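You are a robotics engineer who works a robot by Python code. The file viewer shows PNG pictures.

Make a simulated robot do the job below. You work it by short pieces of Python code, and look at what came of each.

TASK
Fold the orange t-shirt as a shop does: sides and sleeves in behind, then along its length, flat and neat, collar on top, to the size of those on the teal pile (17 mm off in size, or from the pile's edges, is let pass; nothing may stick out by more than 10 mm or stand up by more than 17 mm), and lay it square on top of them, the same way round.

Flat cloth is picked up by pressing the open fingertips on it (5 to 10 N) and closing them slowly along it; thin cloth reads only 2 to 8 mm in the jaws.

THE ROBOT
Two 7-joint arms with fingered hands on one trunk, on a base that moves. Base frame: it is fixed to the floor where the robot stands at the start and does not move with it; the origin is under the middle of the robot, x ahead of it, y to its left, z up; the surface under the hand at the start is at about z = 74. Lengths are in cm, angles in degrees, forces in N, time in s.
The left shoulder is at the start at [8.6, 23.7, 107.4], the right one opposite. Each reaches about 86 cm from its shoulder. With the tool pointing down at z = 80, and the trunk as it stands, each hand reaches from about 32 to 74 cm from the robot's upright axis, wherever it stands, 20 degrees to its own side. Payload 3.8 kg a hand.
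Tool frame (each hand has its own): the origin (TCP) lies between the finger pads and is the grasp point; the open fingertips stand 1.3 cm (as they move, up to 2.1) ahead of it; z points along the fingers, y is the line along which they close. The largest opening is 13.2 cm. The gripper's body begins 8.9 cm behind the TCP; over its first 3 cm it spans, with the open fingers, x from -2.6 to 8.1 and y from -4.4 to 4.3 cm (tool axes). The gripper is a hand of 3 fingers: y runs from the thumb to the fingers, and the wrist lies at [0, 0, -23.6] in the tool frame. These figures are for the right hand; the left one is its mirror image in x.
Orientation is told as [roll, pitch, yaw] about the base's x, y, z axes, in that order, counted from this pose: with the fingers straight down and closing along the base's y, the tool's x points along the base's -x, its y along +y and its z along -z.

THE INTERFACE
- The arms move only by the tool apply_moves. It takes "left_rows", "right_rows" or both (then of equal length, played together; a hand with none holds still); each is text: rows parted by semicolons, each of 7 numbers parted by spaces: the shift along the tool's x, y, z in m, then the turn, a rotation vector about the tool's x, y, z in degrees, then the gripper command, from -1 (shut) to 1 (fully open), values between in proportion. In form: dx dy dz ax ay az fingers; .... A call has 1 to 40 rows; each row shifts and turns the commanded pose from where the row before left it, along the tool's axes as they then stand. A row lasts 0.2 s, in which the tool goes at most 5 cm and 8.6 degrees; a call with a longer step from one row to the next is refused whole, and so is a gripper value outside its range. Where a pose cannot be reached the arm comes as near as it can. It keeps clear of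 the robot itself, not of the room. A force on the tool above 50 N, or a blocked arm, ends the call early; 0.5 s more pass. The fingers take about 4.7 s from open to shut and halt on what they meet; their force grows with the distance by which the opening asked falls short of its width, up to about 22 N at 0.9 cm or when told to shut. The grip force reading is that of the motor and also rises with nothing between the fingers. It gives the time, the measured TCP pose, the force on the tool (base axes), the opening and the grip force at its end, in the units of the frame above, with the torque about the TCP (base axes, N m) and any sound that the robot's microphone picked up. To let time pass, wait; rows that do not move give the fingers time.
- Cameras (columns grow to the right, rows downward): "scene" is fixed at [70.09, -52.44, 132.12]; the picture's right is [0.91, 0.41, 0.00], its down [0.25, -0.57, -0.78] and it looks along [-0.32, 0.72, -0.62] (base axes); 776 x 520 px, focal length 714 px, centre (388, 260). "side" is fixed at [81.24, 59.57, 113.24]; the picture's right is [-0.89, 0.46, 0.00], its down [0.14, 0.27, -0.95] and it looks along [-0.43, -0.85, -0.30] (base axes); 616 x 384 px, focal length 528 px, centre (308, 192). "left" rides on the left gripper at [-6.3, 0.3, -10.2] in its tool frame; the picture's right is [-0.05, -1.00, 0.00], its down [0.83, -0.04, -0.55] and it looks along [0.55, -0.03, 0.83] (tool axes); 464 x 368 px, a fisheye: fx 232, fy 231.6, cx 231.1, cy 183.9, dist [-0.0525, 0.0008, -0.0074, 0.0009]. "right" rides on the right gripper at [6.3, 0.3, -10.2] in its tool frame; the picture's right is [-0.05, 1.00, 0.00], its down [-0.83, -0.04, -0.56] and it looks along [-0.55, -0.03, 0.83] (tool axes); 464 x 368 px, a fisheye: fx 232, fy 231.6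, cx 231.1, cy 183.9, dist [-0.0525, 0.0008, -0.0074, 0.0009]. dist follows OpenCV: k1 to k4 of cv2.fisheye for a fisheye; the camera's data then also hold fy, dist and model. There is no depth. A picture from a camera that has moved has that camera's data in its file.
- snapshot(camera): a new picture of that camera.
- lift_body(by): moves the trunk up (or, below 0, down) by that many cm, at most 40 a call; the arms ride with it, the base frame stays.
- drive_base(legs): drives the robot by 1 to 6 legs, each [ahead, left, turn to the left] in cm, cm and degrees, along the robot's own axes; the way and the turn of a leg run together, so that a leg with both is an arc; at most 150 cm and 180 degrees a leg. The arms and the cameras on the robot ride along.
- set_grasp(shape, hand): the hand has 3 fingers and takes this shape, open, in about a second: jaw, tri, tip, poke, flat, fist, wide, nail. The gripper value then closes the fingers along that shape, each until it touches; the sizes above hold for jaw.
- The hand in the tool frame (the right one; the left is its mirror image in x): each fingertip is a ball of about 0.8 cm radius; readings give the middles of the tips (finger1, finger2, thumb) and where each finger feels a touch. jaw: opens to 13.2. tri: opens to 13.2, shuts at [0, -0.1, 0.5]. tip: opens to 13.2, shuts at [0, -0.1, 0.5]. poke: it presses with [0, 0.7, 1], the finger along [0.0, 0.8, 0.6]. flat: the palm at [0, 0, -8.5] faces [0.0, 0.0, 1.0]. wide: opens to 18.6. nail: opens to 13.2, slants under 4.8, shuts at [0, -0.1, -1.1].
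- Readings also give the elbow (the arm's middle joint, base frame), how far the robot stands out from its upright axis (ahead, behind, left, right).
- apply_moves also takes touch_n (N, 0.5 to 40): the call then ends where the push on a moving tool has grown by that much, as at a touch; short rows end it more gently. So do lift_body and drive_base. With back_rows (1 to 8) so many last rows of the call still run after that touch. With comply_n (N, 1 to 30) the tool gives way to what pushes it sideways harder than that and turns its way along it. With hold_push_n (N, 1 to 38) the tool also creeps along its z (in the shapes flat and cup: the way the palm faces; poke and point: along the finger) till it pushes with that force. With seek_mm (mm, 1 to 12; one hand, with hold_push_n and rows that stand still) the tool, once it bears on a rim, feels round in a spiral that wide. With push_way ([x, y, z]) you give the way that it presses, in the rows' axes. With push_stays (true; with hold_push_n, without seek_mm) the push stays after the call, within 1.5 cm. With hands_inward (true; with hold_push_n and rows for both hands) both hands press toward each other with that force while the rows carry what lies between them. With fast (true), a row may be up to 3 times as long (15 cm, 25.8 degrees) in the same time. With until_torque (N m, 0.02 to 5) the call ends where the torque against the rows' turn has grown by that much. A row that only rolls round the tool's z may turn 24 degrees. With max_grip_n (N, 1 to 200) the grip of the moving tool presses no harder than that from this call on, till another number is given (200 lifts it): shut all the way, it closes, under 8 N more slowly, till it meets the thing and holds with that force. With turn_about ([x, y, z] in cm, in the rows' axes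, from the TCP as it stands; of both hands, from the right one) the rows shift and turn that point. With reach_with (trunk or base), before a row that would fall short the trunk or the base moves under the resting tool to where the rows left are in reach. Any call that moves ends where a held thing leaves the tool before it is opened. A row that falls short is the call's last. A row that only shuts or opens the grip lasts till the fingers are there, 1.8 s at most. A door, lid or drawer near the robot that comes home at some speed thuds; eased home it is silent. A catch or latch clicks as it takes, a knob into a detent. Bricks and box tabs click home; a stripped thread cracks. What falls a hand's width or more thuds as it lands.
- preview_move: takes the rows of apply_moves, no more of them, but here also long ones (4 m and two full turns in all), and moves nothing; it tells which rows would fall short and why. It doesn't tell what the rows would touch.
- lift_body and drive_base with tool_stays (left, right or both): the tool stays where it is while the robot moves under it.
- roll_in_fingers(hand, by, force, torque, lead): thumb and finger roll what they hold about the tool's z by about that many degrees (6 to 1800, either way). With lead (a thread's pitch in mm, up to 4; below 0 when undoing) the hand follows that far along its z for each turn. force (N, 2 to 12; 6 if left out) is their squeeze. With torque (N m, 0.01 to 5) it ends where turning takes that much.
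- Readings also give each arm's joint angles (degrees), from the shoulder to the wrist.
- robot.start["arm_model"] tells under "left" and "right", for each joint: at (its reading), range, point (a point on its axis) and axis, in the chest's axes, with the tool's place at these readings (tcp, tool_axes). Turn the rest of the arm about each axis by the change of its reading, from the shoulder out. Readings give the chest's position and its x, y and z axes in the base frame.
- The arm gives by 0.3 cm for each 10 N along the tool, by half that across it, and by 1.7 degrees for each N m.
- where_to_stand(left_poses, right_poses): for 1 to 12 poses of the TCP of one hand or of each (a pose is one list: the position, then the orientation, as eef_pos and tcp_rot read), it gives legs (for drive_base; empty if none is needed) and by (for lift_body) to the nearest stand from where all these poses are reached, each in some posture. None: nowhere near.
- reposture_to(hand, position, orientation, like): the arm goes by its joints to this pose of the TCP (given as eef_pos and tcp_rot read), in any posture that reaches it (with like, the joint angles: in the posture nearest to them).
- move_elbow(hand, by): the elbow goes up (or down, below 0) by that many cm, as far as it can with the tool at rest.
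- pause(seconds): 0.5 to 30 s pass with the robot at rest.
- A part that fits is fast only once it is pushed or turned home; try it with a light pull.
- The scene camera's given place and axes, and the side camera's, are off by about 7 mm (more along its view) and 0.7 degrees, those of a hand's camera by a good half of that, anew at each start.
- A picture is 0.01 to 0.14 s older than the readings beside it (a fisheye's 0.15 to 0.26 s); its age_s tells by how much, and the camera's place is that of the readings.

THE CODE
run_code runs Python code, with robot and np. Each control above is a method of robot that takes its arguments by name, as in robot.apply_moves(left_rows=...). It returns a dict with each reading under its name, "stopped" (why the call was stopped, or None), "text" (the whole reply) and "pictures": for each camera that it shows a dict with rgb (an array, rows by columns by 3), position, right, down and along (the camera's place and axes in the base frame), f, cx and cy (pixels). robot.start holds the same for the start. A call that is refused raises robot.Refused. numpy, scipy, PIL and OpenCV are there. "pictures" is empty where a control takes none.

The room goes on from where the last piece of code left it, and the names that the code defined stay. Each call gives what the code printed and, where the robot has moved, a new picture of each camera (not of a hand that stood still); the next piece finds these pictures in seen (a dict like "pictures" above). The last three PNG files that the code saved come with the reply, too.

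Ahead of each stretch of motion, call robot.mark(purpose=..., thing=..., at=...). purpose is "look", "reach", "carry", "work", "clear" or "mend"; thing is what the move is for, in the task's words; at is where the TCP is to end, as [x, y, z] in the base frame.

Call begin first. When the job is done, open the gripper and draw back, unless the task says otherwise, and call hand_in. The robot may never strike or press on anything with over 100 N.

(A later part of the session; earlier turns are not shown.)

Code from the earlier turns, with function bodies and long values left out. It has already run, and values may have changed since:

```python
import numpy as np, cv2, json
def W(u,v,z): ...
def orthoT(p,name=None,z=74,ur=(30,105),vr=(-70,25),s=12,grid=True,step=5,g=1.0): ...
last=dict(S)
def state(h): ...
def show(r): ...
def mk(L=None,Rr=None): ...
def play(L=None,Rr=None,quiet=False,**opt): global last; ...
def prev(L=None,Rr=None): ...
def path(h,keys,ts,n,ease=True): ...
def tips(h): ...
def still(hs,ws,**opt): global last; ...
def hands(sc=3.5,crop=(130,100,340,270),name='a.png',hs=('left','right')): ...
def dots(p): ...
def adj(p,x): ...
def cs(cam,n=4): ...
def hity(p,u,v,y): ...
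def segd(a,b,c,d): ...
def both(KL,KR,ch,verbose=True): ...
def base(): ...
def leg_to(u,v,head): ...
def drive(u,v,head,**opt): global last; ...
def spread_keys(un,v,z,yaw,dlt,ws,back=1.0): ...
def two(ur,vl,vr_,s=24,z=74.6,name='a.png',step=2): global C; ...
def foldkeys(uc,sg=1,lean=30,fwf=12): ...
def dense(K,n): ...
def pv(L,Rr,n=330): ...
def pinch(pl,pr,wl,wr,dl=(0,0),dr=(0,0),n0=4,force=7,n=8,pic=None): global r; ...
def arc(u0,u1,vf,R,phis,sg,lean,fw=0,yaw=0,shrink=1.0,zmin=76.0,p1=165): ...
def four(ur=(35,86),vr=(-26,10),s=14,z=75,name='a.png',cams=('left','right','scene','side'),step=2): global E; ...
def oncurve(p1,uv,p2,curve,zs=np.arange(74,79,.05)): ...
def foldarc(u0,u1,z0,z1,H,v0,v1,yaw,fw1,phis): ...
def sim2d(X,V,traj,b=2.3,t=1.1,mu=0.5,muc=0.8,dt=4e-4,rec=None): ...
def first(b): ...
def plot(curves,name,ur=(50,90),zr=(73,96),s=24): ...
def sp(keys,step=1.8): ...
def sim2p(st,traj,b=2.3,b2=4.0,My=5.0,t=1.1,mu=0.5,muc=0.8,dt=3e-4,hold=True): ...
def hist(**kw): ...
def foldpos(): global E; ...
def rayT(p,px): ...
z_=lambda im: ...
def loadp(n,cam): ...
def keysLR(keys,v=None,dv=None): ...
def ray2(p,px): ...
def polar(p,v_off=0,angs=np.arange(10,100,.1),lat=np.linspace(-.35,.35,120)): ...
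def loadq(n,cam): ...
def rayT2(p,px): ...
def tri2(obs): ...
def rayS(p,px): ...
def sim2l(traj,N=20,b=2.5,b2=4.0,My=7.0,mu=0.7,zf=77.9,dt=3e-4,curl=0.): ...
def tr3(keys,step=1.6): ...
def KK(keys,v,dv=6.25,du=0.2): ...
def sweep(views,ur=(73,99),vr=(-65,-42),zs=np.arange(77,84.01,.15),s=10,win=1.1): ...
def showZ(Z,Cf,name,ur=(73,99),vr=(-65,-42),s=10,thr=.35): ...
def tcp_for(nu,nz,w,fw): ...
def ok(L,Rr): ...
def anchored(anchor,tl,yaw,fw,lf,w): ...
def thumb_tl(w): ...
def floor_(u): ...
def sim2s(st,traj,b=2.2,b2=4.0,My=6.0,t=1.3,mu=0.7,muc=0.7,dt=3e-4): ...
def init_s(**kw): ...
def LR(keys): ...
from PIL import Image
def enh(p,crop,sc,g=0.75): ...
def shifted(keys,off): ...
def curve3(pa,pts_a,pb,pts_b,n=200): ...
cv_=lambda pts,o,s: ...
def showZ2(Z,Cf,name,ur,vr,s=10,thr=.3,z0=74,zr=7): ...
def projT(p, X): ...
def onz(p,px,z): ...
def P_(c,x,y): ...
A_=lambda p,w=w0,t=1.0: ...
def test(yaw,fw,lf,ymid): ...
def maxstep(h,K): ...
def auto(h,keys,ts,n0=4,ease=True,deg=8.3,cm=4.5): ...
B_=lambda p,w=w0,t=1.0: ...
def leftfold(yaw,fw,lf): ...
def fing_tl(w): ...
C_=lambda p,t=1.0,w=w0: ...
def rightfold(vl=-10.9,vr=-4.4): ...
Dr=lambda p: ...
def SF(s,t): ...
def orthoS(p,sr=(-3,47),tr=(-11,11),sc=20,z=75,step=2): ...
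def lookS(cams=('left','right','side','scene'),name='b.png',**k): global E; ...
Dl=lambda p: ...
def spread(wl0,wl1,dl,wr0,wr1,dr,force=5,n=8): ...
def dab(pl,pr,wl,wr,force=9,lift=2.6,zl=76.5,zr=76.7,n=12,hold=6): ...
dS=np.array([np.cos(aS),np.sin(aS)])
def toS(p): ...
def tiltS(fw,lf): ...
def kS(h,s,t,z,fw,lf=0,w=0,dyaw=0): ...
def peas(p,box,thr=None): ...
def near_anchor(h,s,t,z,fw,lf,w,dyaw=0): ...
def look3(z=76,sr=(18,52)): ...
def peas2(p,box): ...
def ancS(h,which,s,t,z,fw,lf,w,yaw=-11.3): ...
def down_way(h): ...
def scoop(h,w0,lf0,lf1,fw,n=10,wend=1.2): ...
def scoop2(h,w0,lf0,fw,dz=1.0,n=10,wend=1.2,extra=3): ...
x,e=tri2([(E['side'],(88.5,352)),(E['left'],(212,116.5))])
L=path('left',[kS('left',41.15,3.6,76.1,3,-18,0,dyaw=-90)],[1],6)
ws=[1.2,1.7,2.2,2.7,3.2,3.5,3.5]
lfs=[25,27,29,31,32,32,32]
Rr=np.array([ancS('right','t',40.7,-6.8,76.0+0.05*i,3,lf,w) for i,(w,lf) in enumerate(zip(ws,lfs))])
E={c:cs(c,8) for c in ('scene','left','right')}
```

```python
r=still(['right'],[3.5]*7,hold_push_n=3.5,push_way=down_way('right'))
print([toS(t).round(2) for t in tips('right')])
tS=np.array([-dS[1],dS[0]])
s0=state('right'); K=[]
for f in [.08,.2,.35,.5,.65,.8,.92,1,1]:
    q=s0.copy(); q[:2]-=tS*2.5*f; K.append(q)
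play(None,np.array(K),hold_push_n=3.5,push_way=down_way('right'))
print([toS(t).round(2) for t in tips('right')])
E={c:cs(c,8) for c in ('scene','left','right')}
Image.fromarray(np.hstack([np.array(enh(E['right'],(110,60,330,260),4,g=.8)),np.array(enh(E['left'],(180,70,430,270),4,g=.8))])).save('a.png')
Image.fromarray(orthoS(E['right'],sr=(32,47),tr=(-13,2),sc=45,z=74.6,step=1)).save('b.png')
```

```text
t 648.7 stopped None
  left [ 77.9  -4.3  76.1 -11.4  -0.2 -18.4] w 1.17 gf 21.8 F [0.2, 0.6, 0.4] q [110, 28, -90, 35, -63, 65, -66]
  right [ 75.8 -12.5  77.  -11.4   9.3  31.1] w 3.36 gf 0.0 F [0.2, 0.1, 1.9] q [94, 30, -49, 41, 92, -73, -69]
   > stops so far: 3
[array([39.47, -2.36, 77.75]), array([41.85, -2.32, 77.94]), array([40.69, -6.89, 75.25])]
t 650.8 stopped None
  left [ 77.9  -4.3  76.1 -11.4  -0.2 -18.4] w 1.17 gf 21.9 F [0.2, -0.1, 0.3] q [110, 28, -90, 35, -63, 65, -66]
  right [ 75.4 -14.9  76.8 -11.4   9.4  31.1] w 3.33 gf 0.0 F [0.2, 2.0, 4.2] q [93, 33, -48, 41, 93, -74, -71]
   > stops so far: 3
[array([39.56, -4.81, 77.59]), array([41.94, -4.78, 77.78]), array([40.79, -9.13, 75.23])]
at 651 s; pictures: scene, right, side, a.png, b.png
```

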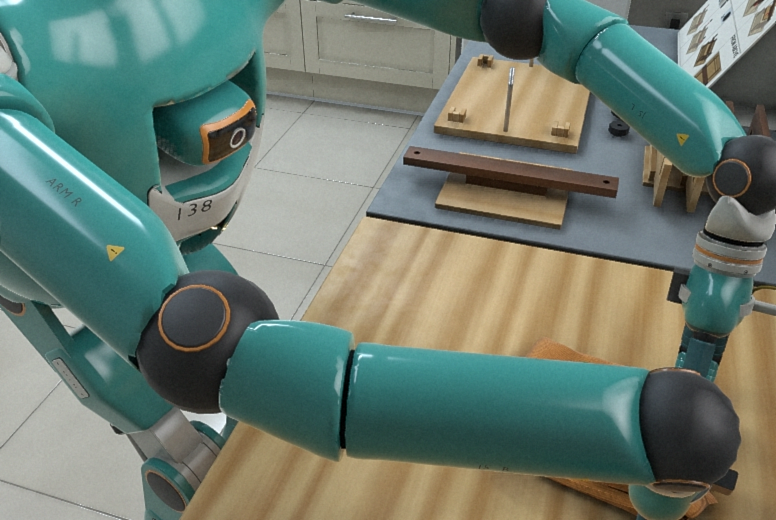

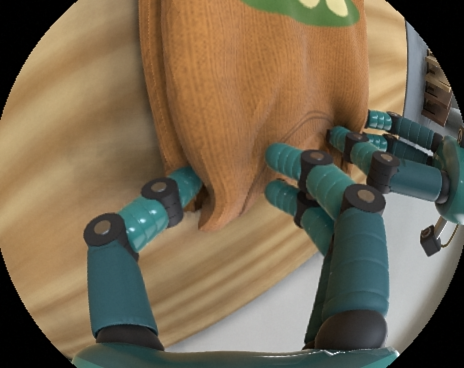

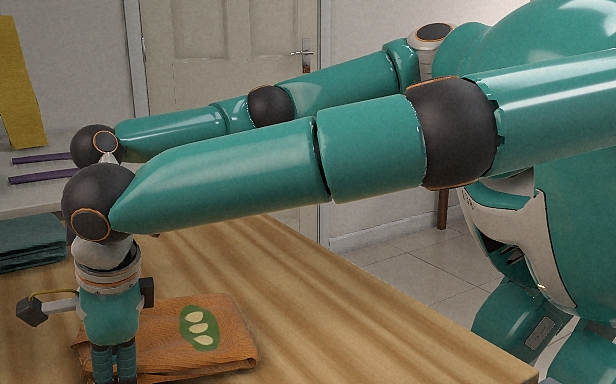

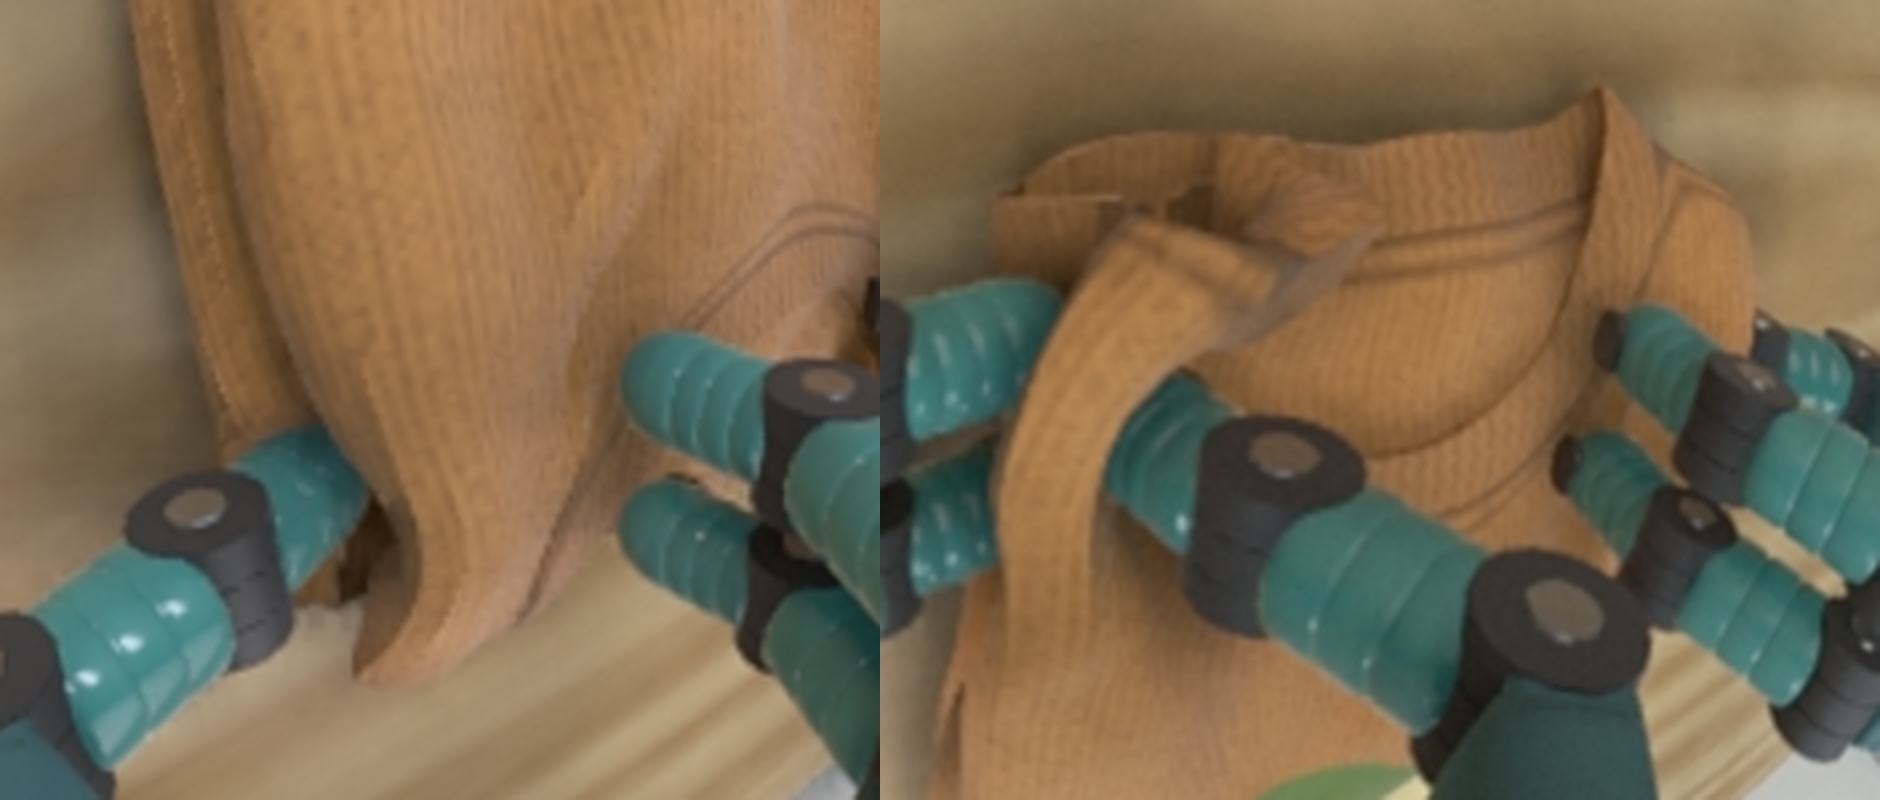

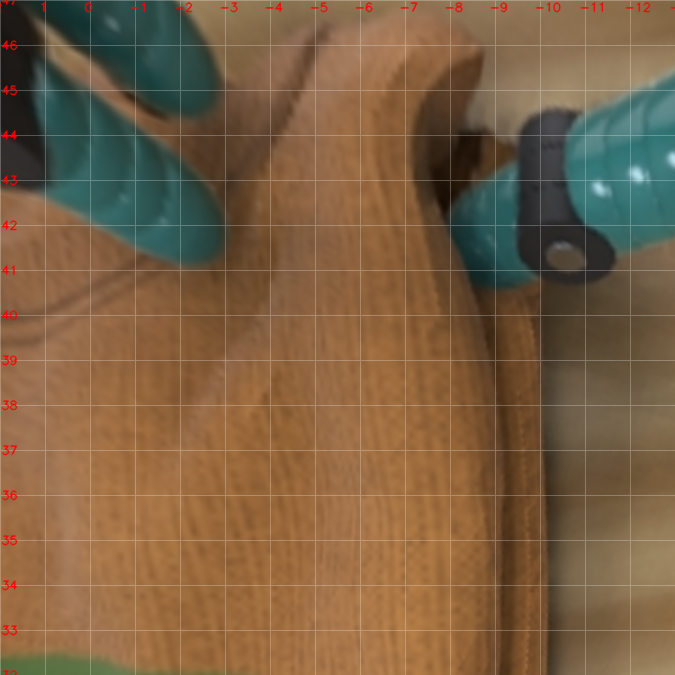

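```python
Rr=path('right',[ancS('right','t',40.7,-9.6,76.0,3,28,3.7),ancS('right','t',40.7,-11.3,76.2,3,16,4.8),ancS('right','t',40.7,-11.2,75.5,3,8.3,4.8)],[0.6,1.6,2.6],10)
Rr[5:,6]=4.8
print(ok(None,Rr),maxstep('right',Rr))
play(None,Rr)
r=still(['right'],[4.8]*7,hold_push_n=10)
print([toS(t).round(2) for t in tips('right')])
E={c:cs(c,8) for c in ('left','right')}
Image.fromarray(np.hstack([np.array(enh(E['right'],(110,60,330,260),4,g=.8)),np.array(enh(E['left'],(180,70,430,270),4,g=.8))])).save('a.png')
Image.fromarray(orthoS(E['right'],sr=(32,47),tr=(-13,2),sc=45,z=74.6,step=1)).save('b.png')
```

```text
True (np.float64(0.4035354049990943), np.float64(4.377201090183134))
t 653.2 stopped None
  left [ 77.9  -4.3  76.1 -11.4  -0.2 -18.4] w 1.17 gf 22.0 F [-0.1, 0.6, 0.3] q [110, 28, -90, 35, -63, 65, -66]
  right [ 75.2 -15.6  76.2 -11.1   4.3   7.3] w 4.89 gf 0.1 F [0.0, -0.3, 0.5] q [102, 26, -60, 36, 79, -81, -60]
   > stops so far: 3
t 654.9 stopped None
  left [ 77.9  -4.3  76.2 -11.4  -0.2 -18.4] w 1.17 gf 22.5 F [-0.1, 0.4, 0.4] q [110, 28, -90, 35, -63, 65, -66]
  right [ 75.2 -15.6  75.7 -11.2   4.4   8. ] w 4.89 gf 0.0 F [-1.8, -1.3, 11.5] q [102, 25, -60, 35, 79, -80, -61]
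   > right_touch: [-, -, [0.53, -3.69, 1.44]]
   > stops so far: 3
[array([39.55, -4.86, 75.62]), array([41.86, -4.77, 75.75]), array([ 40.7 , -11.23,  74.85])]
at 655 s; pictures: scene, right, side, a.png, b.png
```

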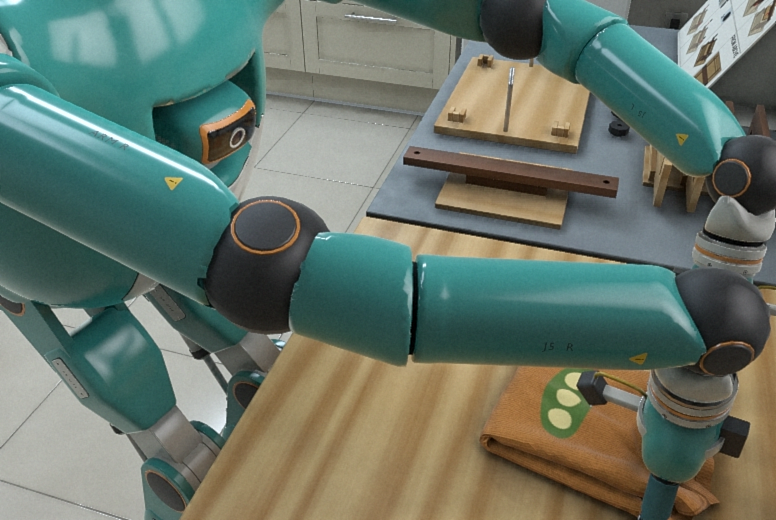

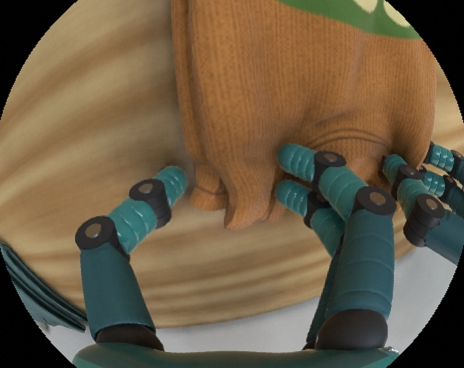

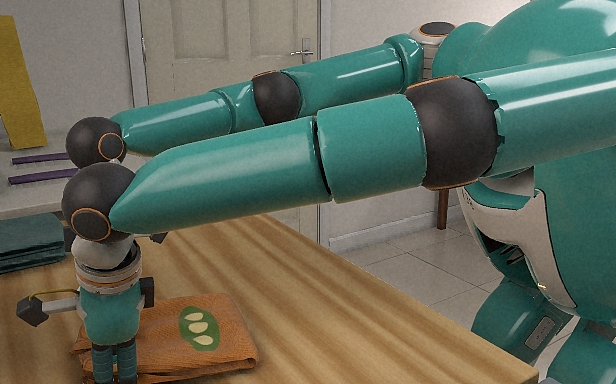

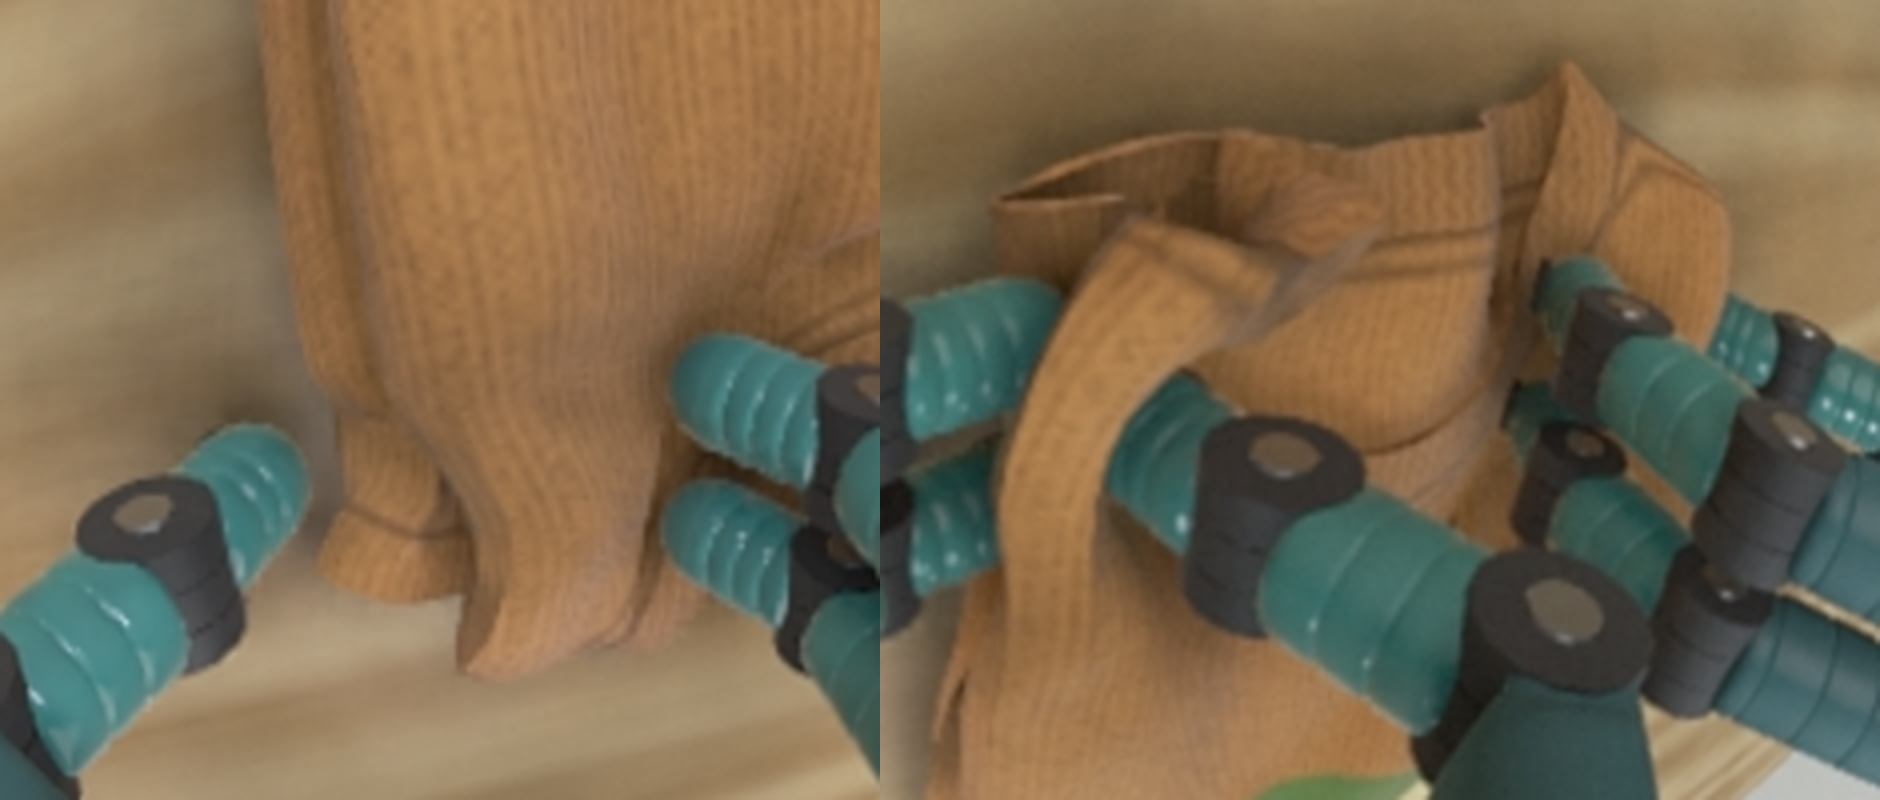

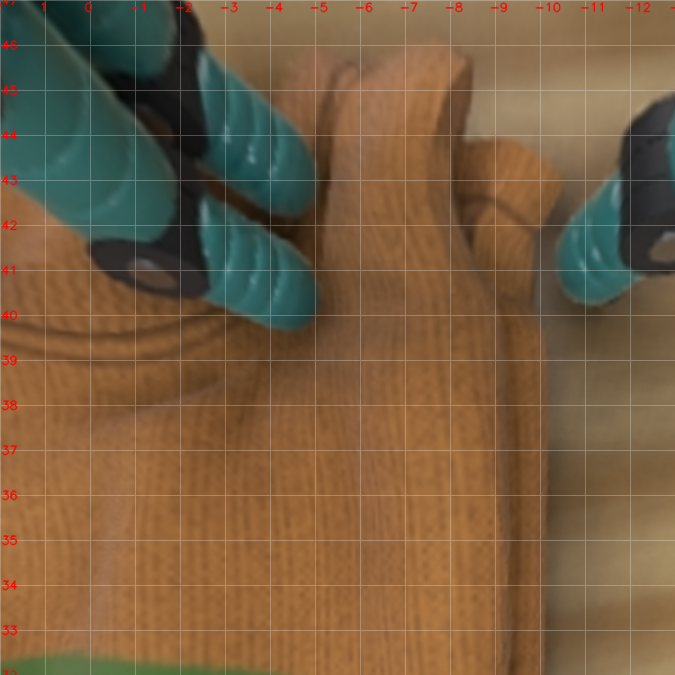

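```python
KR=scoop2('right',4.8,8.6,3,dz=0.92,extra=3)
print(ok(None,KR))
r=play(None,KR,hold_push_n=10)
print([toS(t).round(2) for t in tips('right')])
i1=enh(cs('right',4),(110,60,330,260),4,g=.8)
robot.mark(purpose="carry",thing="folded orange t-shirt",at=[float(x) for x in W(89.8,-52.9,80)])
sr_=toS(state('right')); print(sr_.round(2))
L=path('left',[kS('left',40.5,3.6,80.5,10,-18,0,dyaw=-90)],[1],6)
Rr=path('right',[kS('right',40.1,sr_[1],80.5,11,20,0,dyaw=90)],[1],6)
if last['right_gripper_width']>1.05:
    play(L,Rr)
E={c:cs(c,8) for c in ('scene','left','right')}
Image.fromarray(np.hstack([np.array(i1),np.array(enh(E['right'],(110,60,330,260),4,g=.8))])).save('a.png')
Image.fromarray(np.hstack([np.array(enh(E['scene'],(560,400,750,520),6,g=.75)),np.array(enh(E['left'],(180,70,430,250),4,g=.8))])).save('b.png')
```

```text
True
t 657.5 stopped None
  left [ 77.9  -4.3  76.2 -11.4  -0.2 -18.4] w 1.17 gf 22.0 F [-0.3, 0.1, -0.1] q [110, 28, -90, 35, -63, 65, -66]
  right [ 75.6 -13.9  75.8 -11.1   7.2  21.1] w 1.29 gf 22.1 F [-0.1, -2.2, 10.0] q [97, 28, -52, 38, 85, -76, -66]
   > stops so far: 3
[array([39.53, -5.24, 75.83]), array([41.92, -5.24, 75.9 ]), array([40.78, -7.09, 75.27])]
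[ 40.73  -6.29  75.77 -11.13   7.18  21.09   0.  ]
t 659.1 stopped None
  left [ 77.3  -4.2  80.4 -11.1   6.  -19.6] w 1.17 gf 22.2 F [-0.3, 0.2, -1.3] q [114, 39, -93, 57, -69, 57, -52]
  right [ 75.  -13.7  80.  -11.4  14.7  17.4] w 1.14 gf 21.7 F [0.2, 0.2, -0.2] q [95, 37, -53, 62, 78, -74, -50]
   > stops so far: 3
at 659 s; pictures: scene, right, left, side, a.png
```

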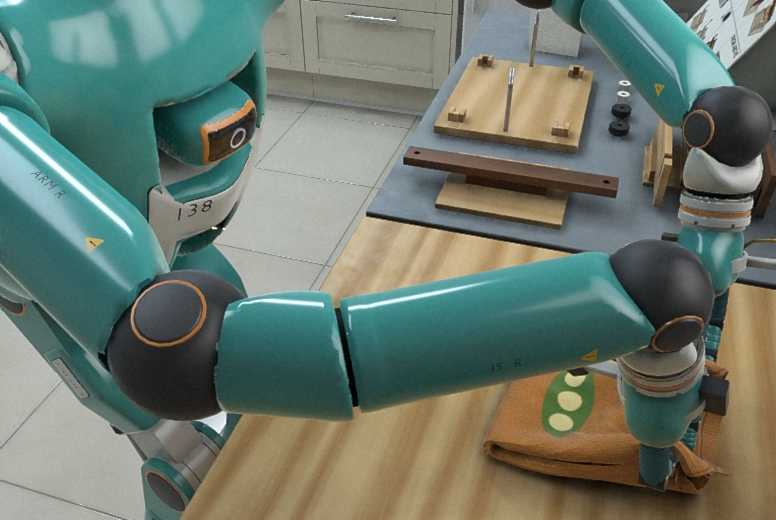

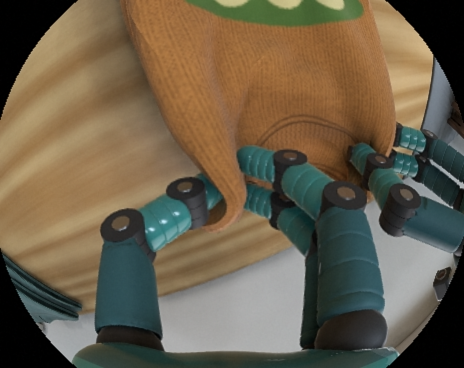

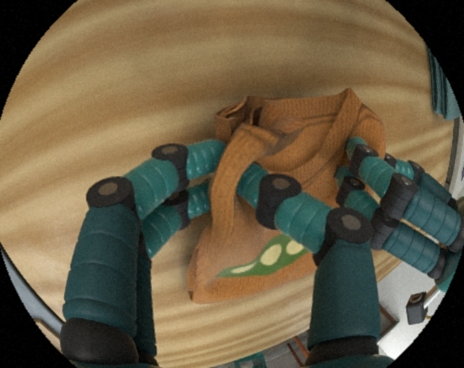

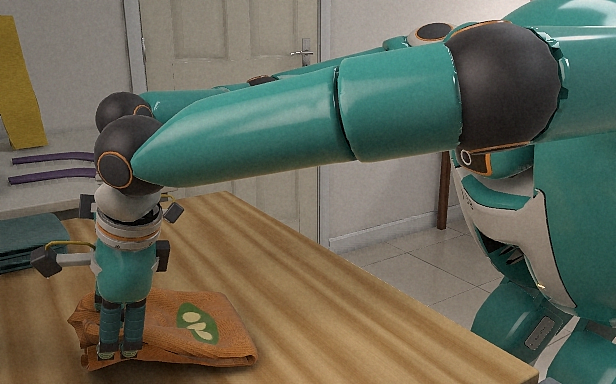

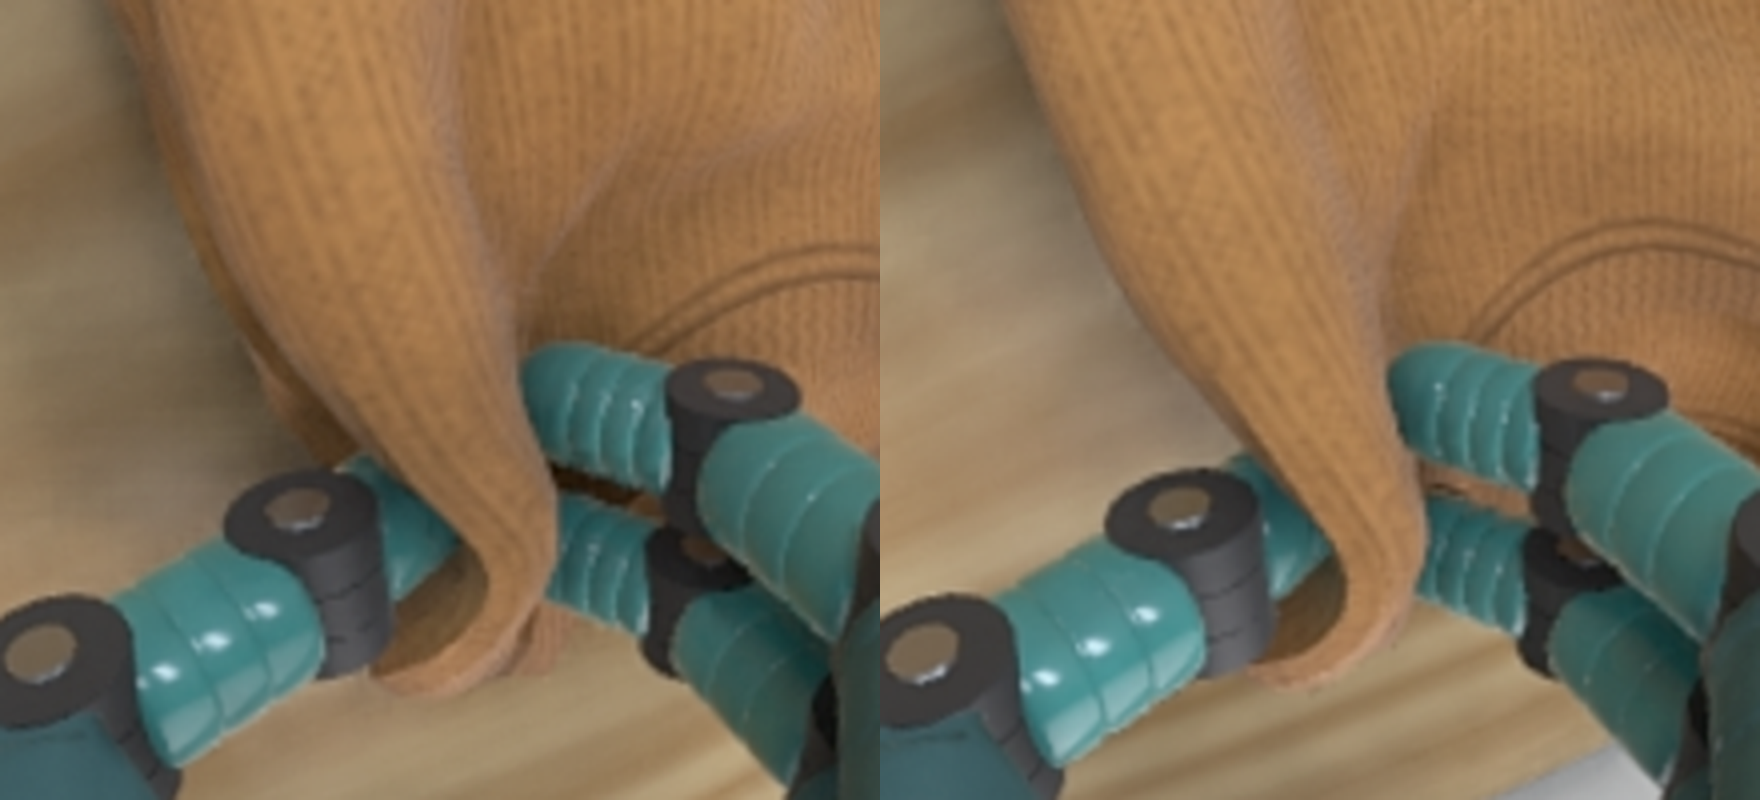

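View /workdir/runs/start0/b.png

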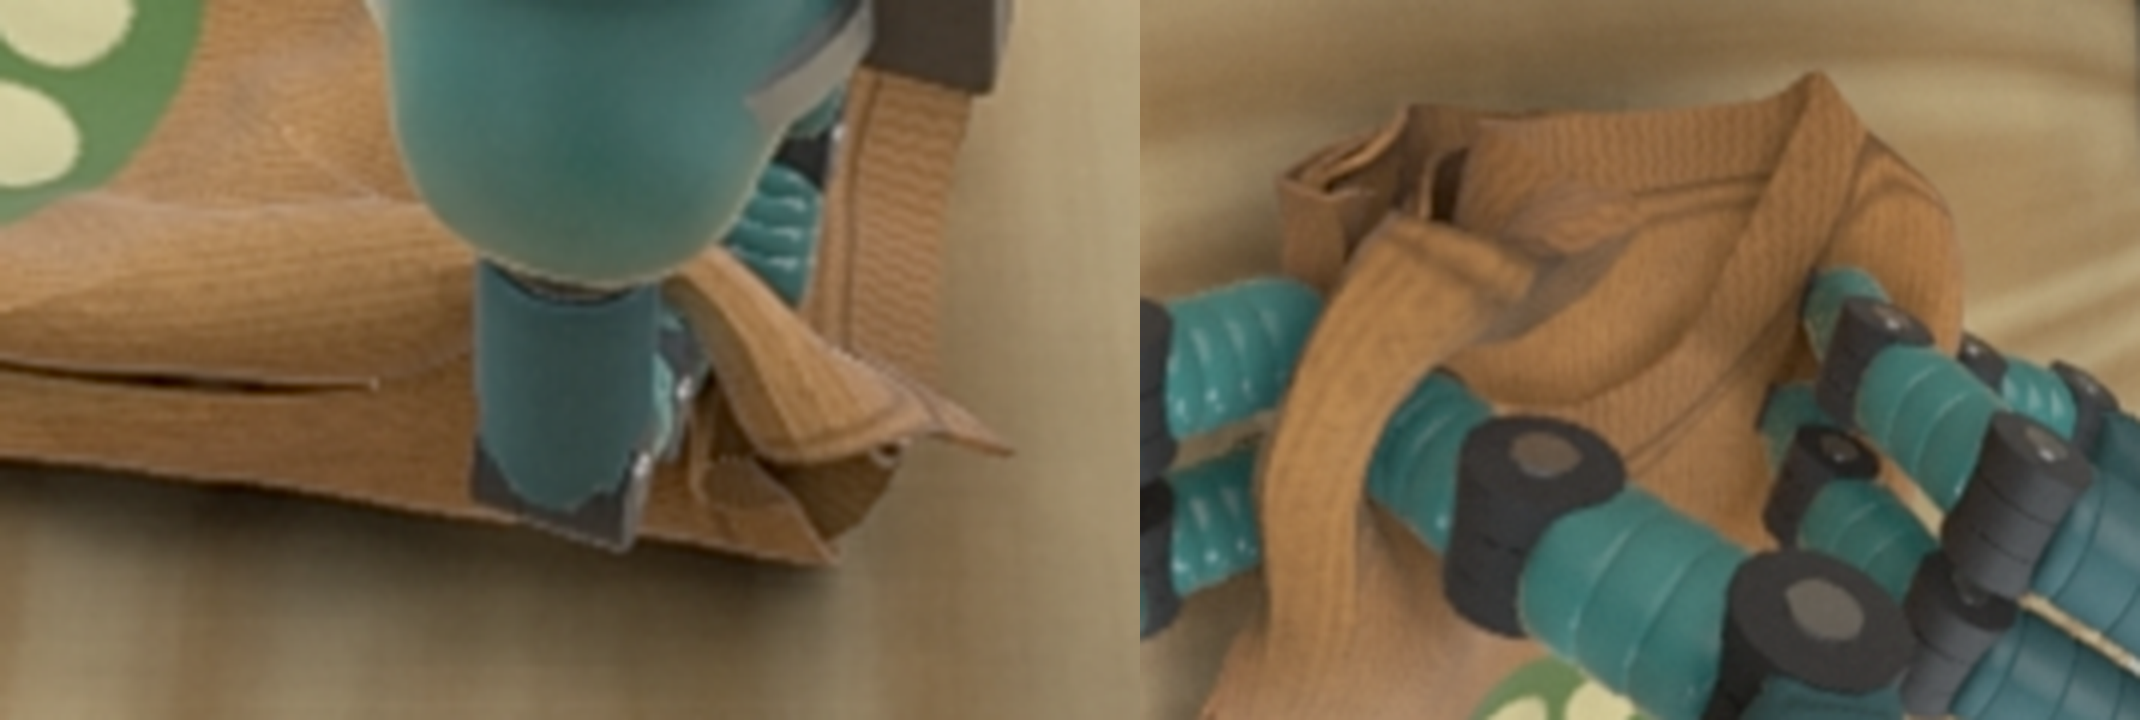

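```python
L=path('left',[kS('left',37.5,3.6,87,18,-18,0,dyaw=-90),kS('left',32,3.6,94.5,26,-18,0,dyaw=-90),kS('left',30.2,3.6,98.3,28,-18,0,dyaw=-90)],[1,2,2.7],16)
Rr=path('right',[kS('right',37.1,-6.3,87,18,19,0,dyaw=90),kS('right',31.7,-6.3,94.5,26,19,0,dyaw=90),kS('right',30.0,-6.3,98.3,28,19,0,dyaw=90)],[1,2,2.7],16)
t=robot.preview_move(**mk(L,Rr))['text']; print(t[:300])
if 'every row' in t:
    play(L,Rr)
    E={c:cs(c,8) for c in ('scene','left','right','side')}
    Image.fromarray(np.hstack([np.array(enh(E['scene'],(450,180,700,480),3,g=.85)),np.array(enh(E['side'],(130,170,330,370),4.5,g=.75))])).save('b.png')
    hands(sc=2,crop=(0,0,464,368))
```

```text
every row is in reach
left fingertips at the last pose, as now bent (base frame): [[68.4, 6.0, 98.3], [66.3, 6.1, 97.1], [67.0, 4.4, 98.4]]
right fingertips at the last pose, as now bent (base frame): [[65.1, -3.3, 97.8], [67.2, -3.7, 98.9], [66.1, -5.3, 97.9]]
t 662.8 stopped None
  left [ 67.2  -2.2  98.3 -11.4  23.8 -23. ] w 1.17 gf 21.6 F [-0.2, 0.3, -1.3] q [138, 62, -98, 108, -90, 53, -11]
  right [ 65.1 -11.8  98.2 -11.   31.   13.1] w 1.14 gf 22.0 F [0.3, 0.4, -0.2] q [101, 55, -46, 108, 72, -85, -18]
   > stops so far: 3
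at 663 s; pictures: scene, right, left, side, b.png, a.png
```

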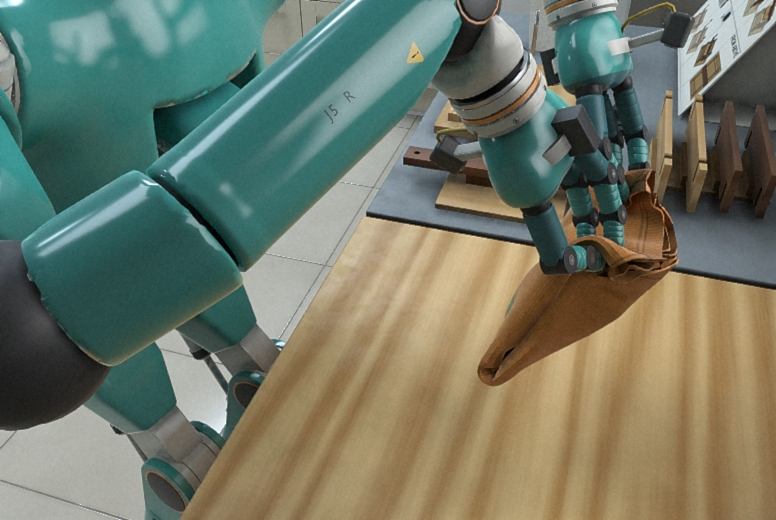

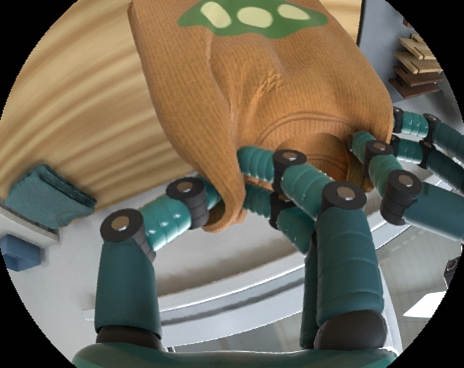

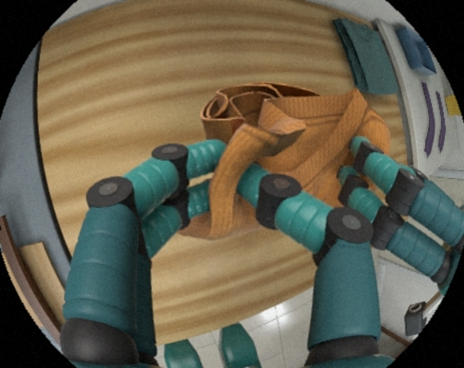

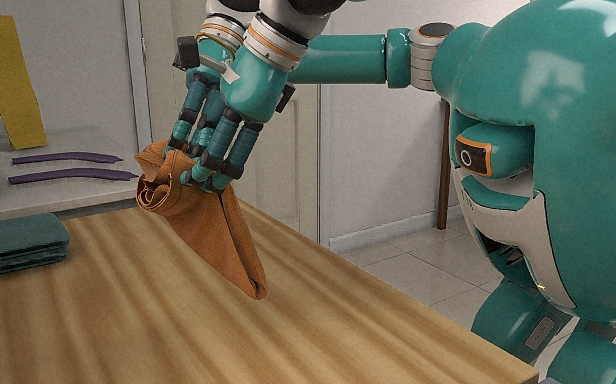

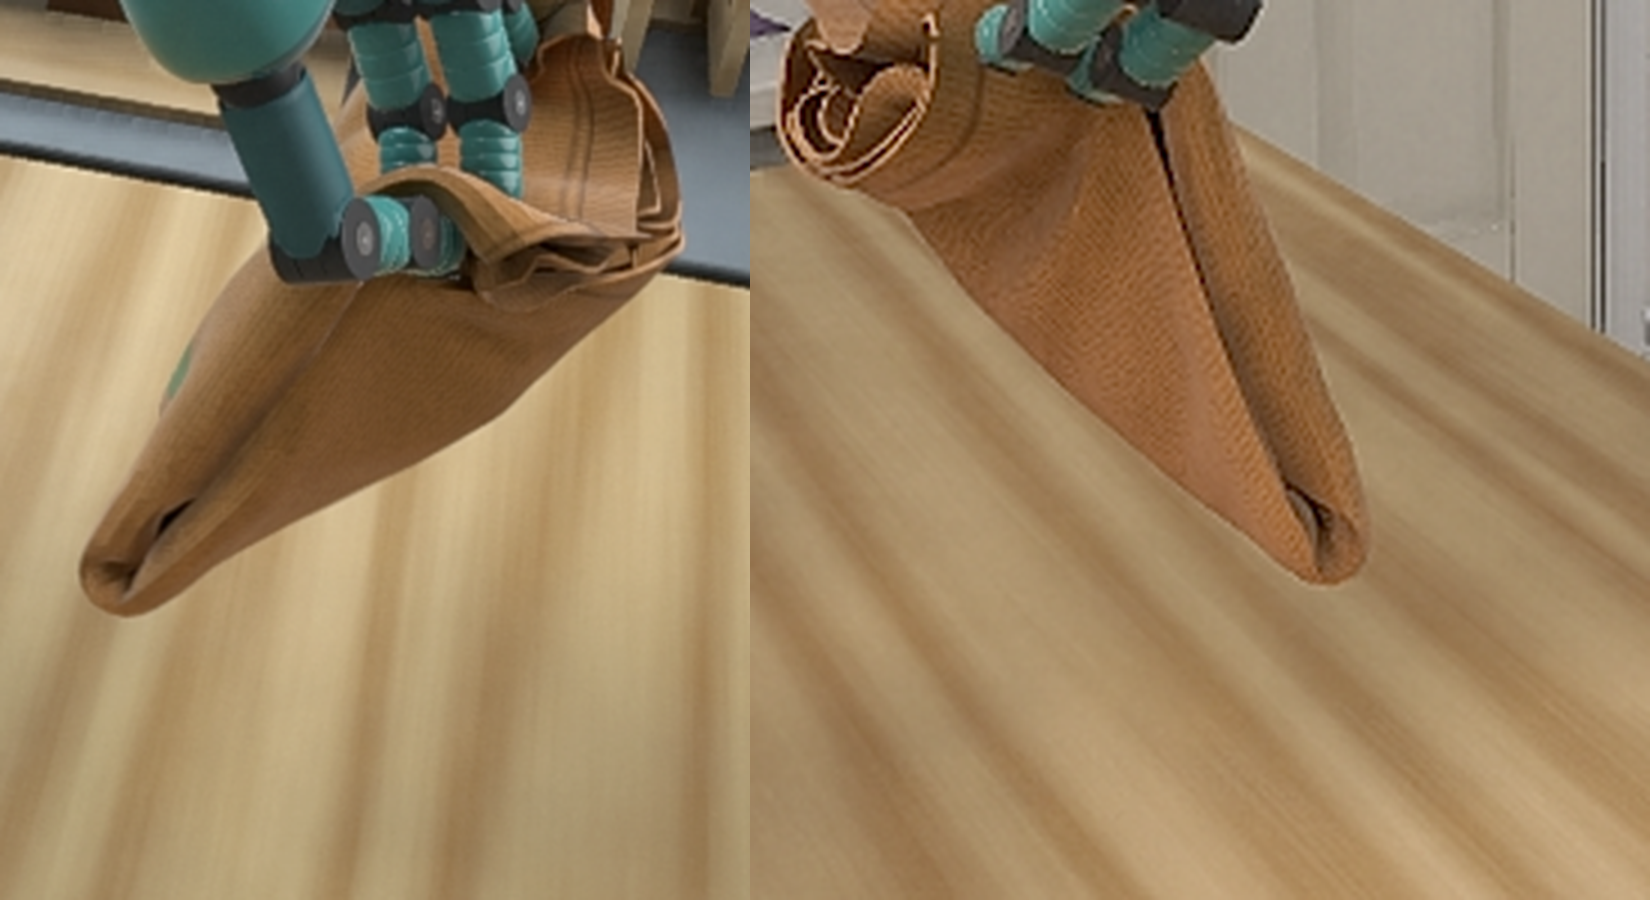

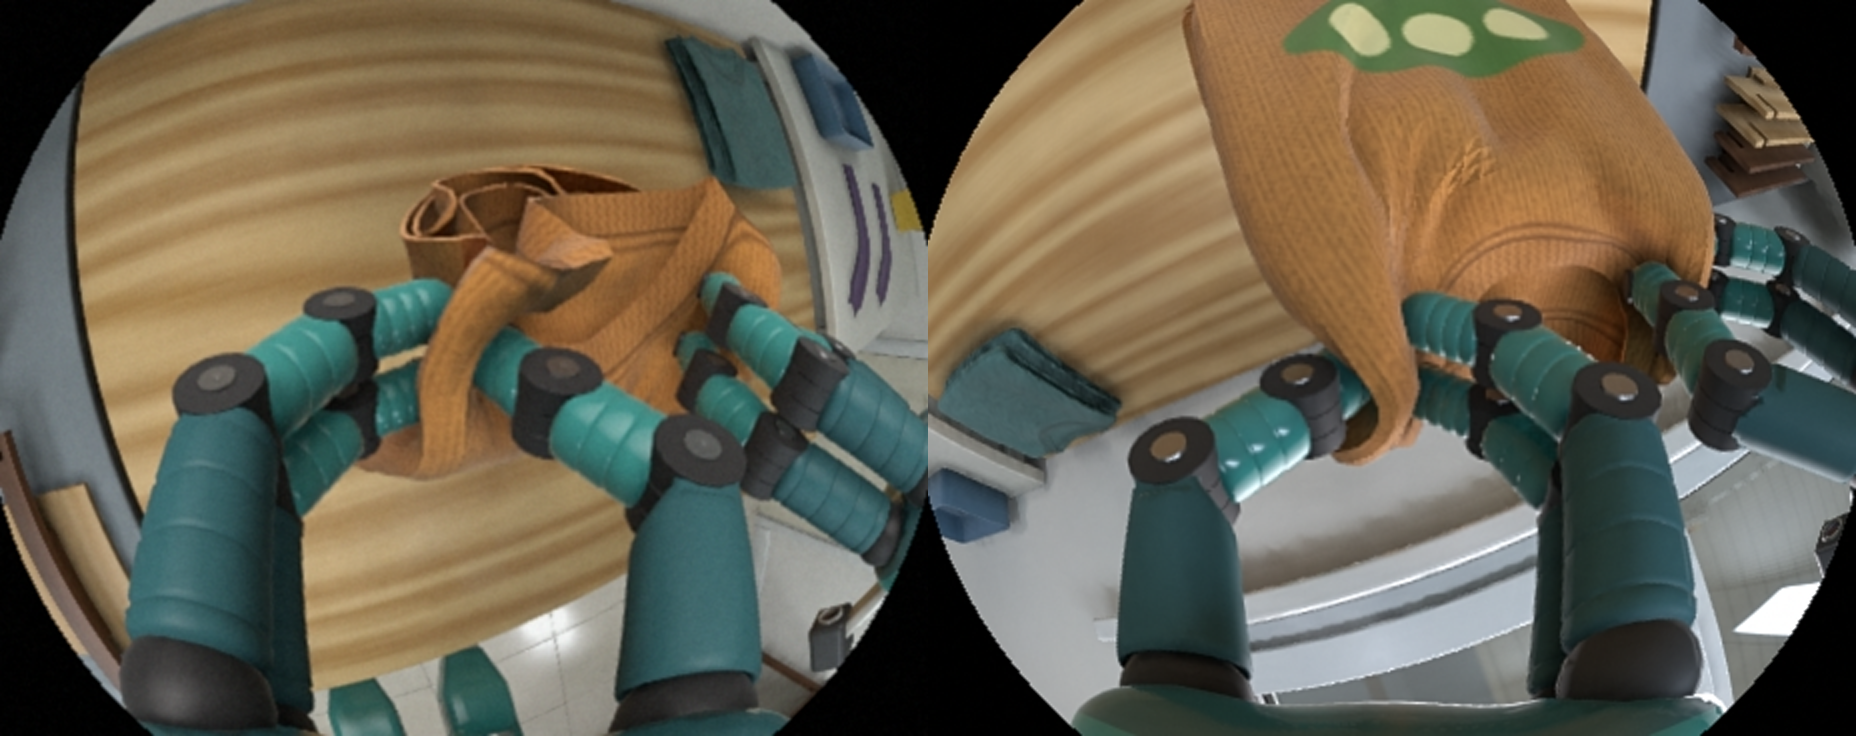

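```python
def ont(p,px,t_):
    o,d=rayT2(p,px); o2=toS(o); d2=toS(o+d)-o2; return (o2+d2*(t_-o2[1])/d2[1]).round(1)
print('fold right',ont(E['scene'],(488,384),-9.3),'fold left',ont(E['side'],(260,299),6.7))
b=base(); print(b)
lg1=leg_to(11,-24,-3)
# second leg from the planned end of the first
d=np.array([16.6-11,-41.2+24]); a=np.radians(-1.5)
lg2=[float(d[0]*np.cos(a)+d[1]*np.sin(a)),float(-d[0]*np.sin(a)+d[1]*np.cos(a)),3.0]
print(lg1,lg2)
r=robot.drive_base(legs=[lg1,lg2]); last=r; show(r); print(base())
E={c:cs(c,8) for c in ('left','right','side')}
hands(sc=2,crop=(0,0,464,368))
Image.fromarray(np.hstack([orthoT(E[c],ur=(70,100),vr=(-68,-38),s=26,z=77.6,step=2,g=0.7) for c in ('left','right')])).save('b.png')
```

```text
fold right [24.2 -9.3 82.9] fold left [24.5  6.7 83.5]
[  9.41   5.07 -11.1 ]
[5.146422224898934, -28.68166010194366, 8.100000000000001] [6.04832453075854, -17.047515079055497, 3.0]
t 668.4 stopped None
  left [ 74.2 -37.6  98.2  -0.6  27.7 -18.1] w 1.14 gf 22.4 F [0.0, 0.2, -1.2] q [138, 62, -98, 108, -91, 53, -11]
  right [ 73.9 -47.4  98.2  -0.3  27.9  18.7] w 1.11 gf 21.8 F [0.4, 0.3, -0.1] q [101, 55, -47, 108, 72, -85, -18]
   > stops so far: 3
[ 16.03 -41.55  -0.6 ]
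at 669 s; pictures: scene, right, left, side, a.png, b.png
```

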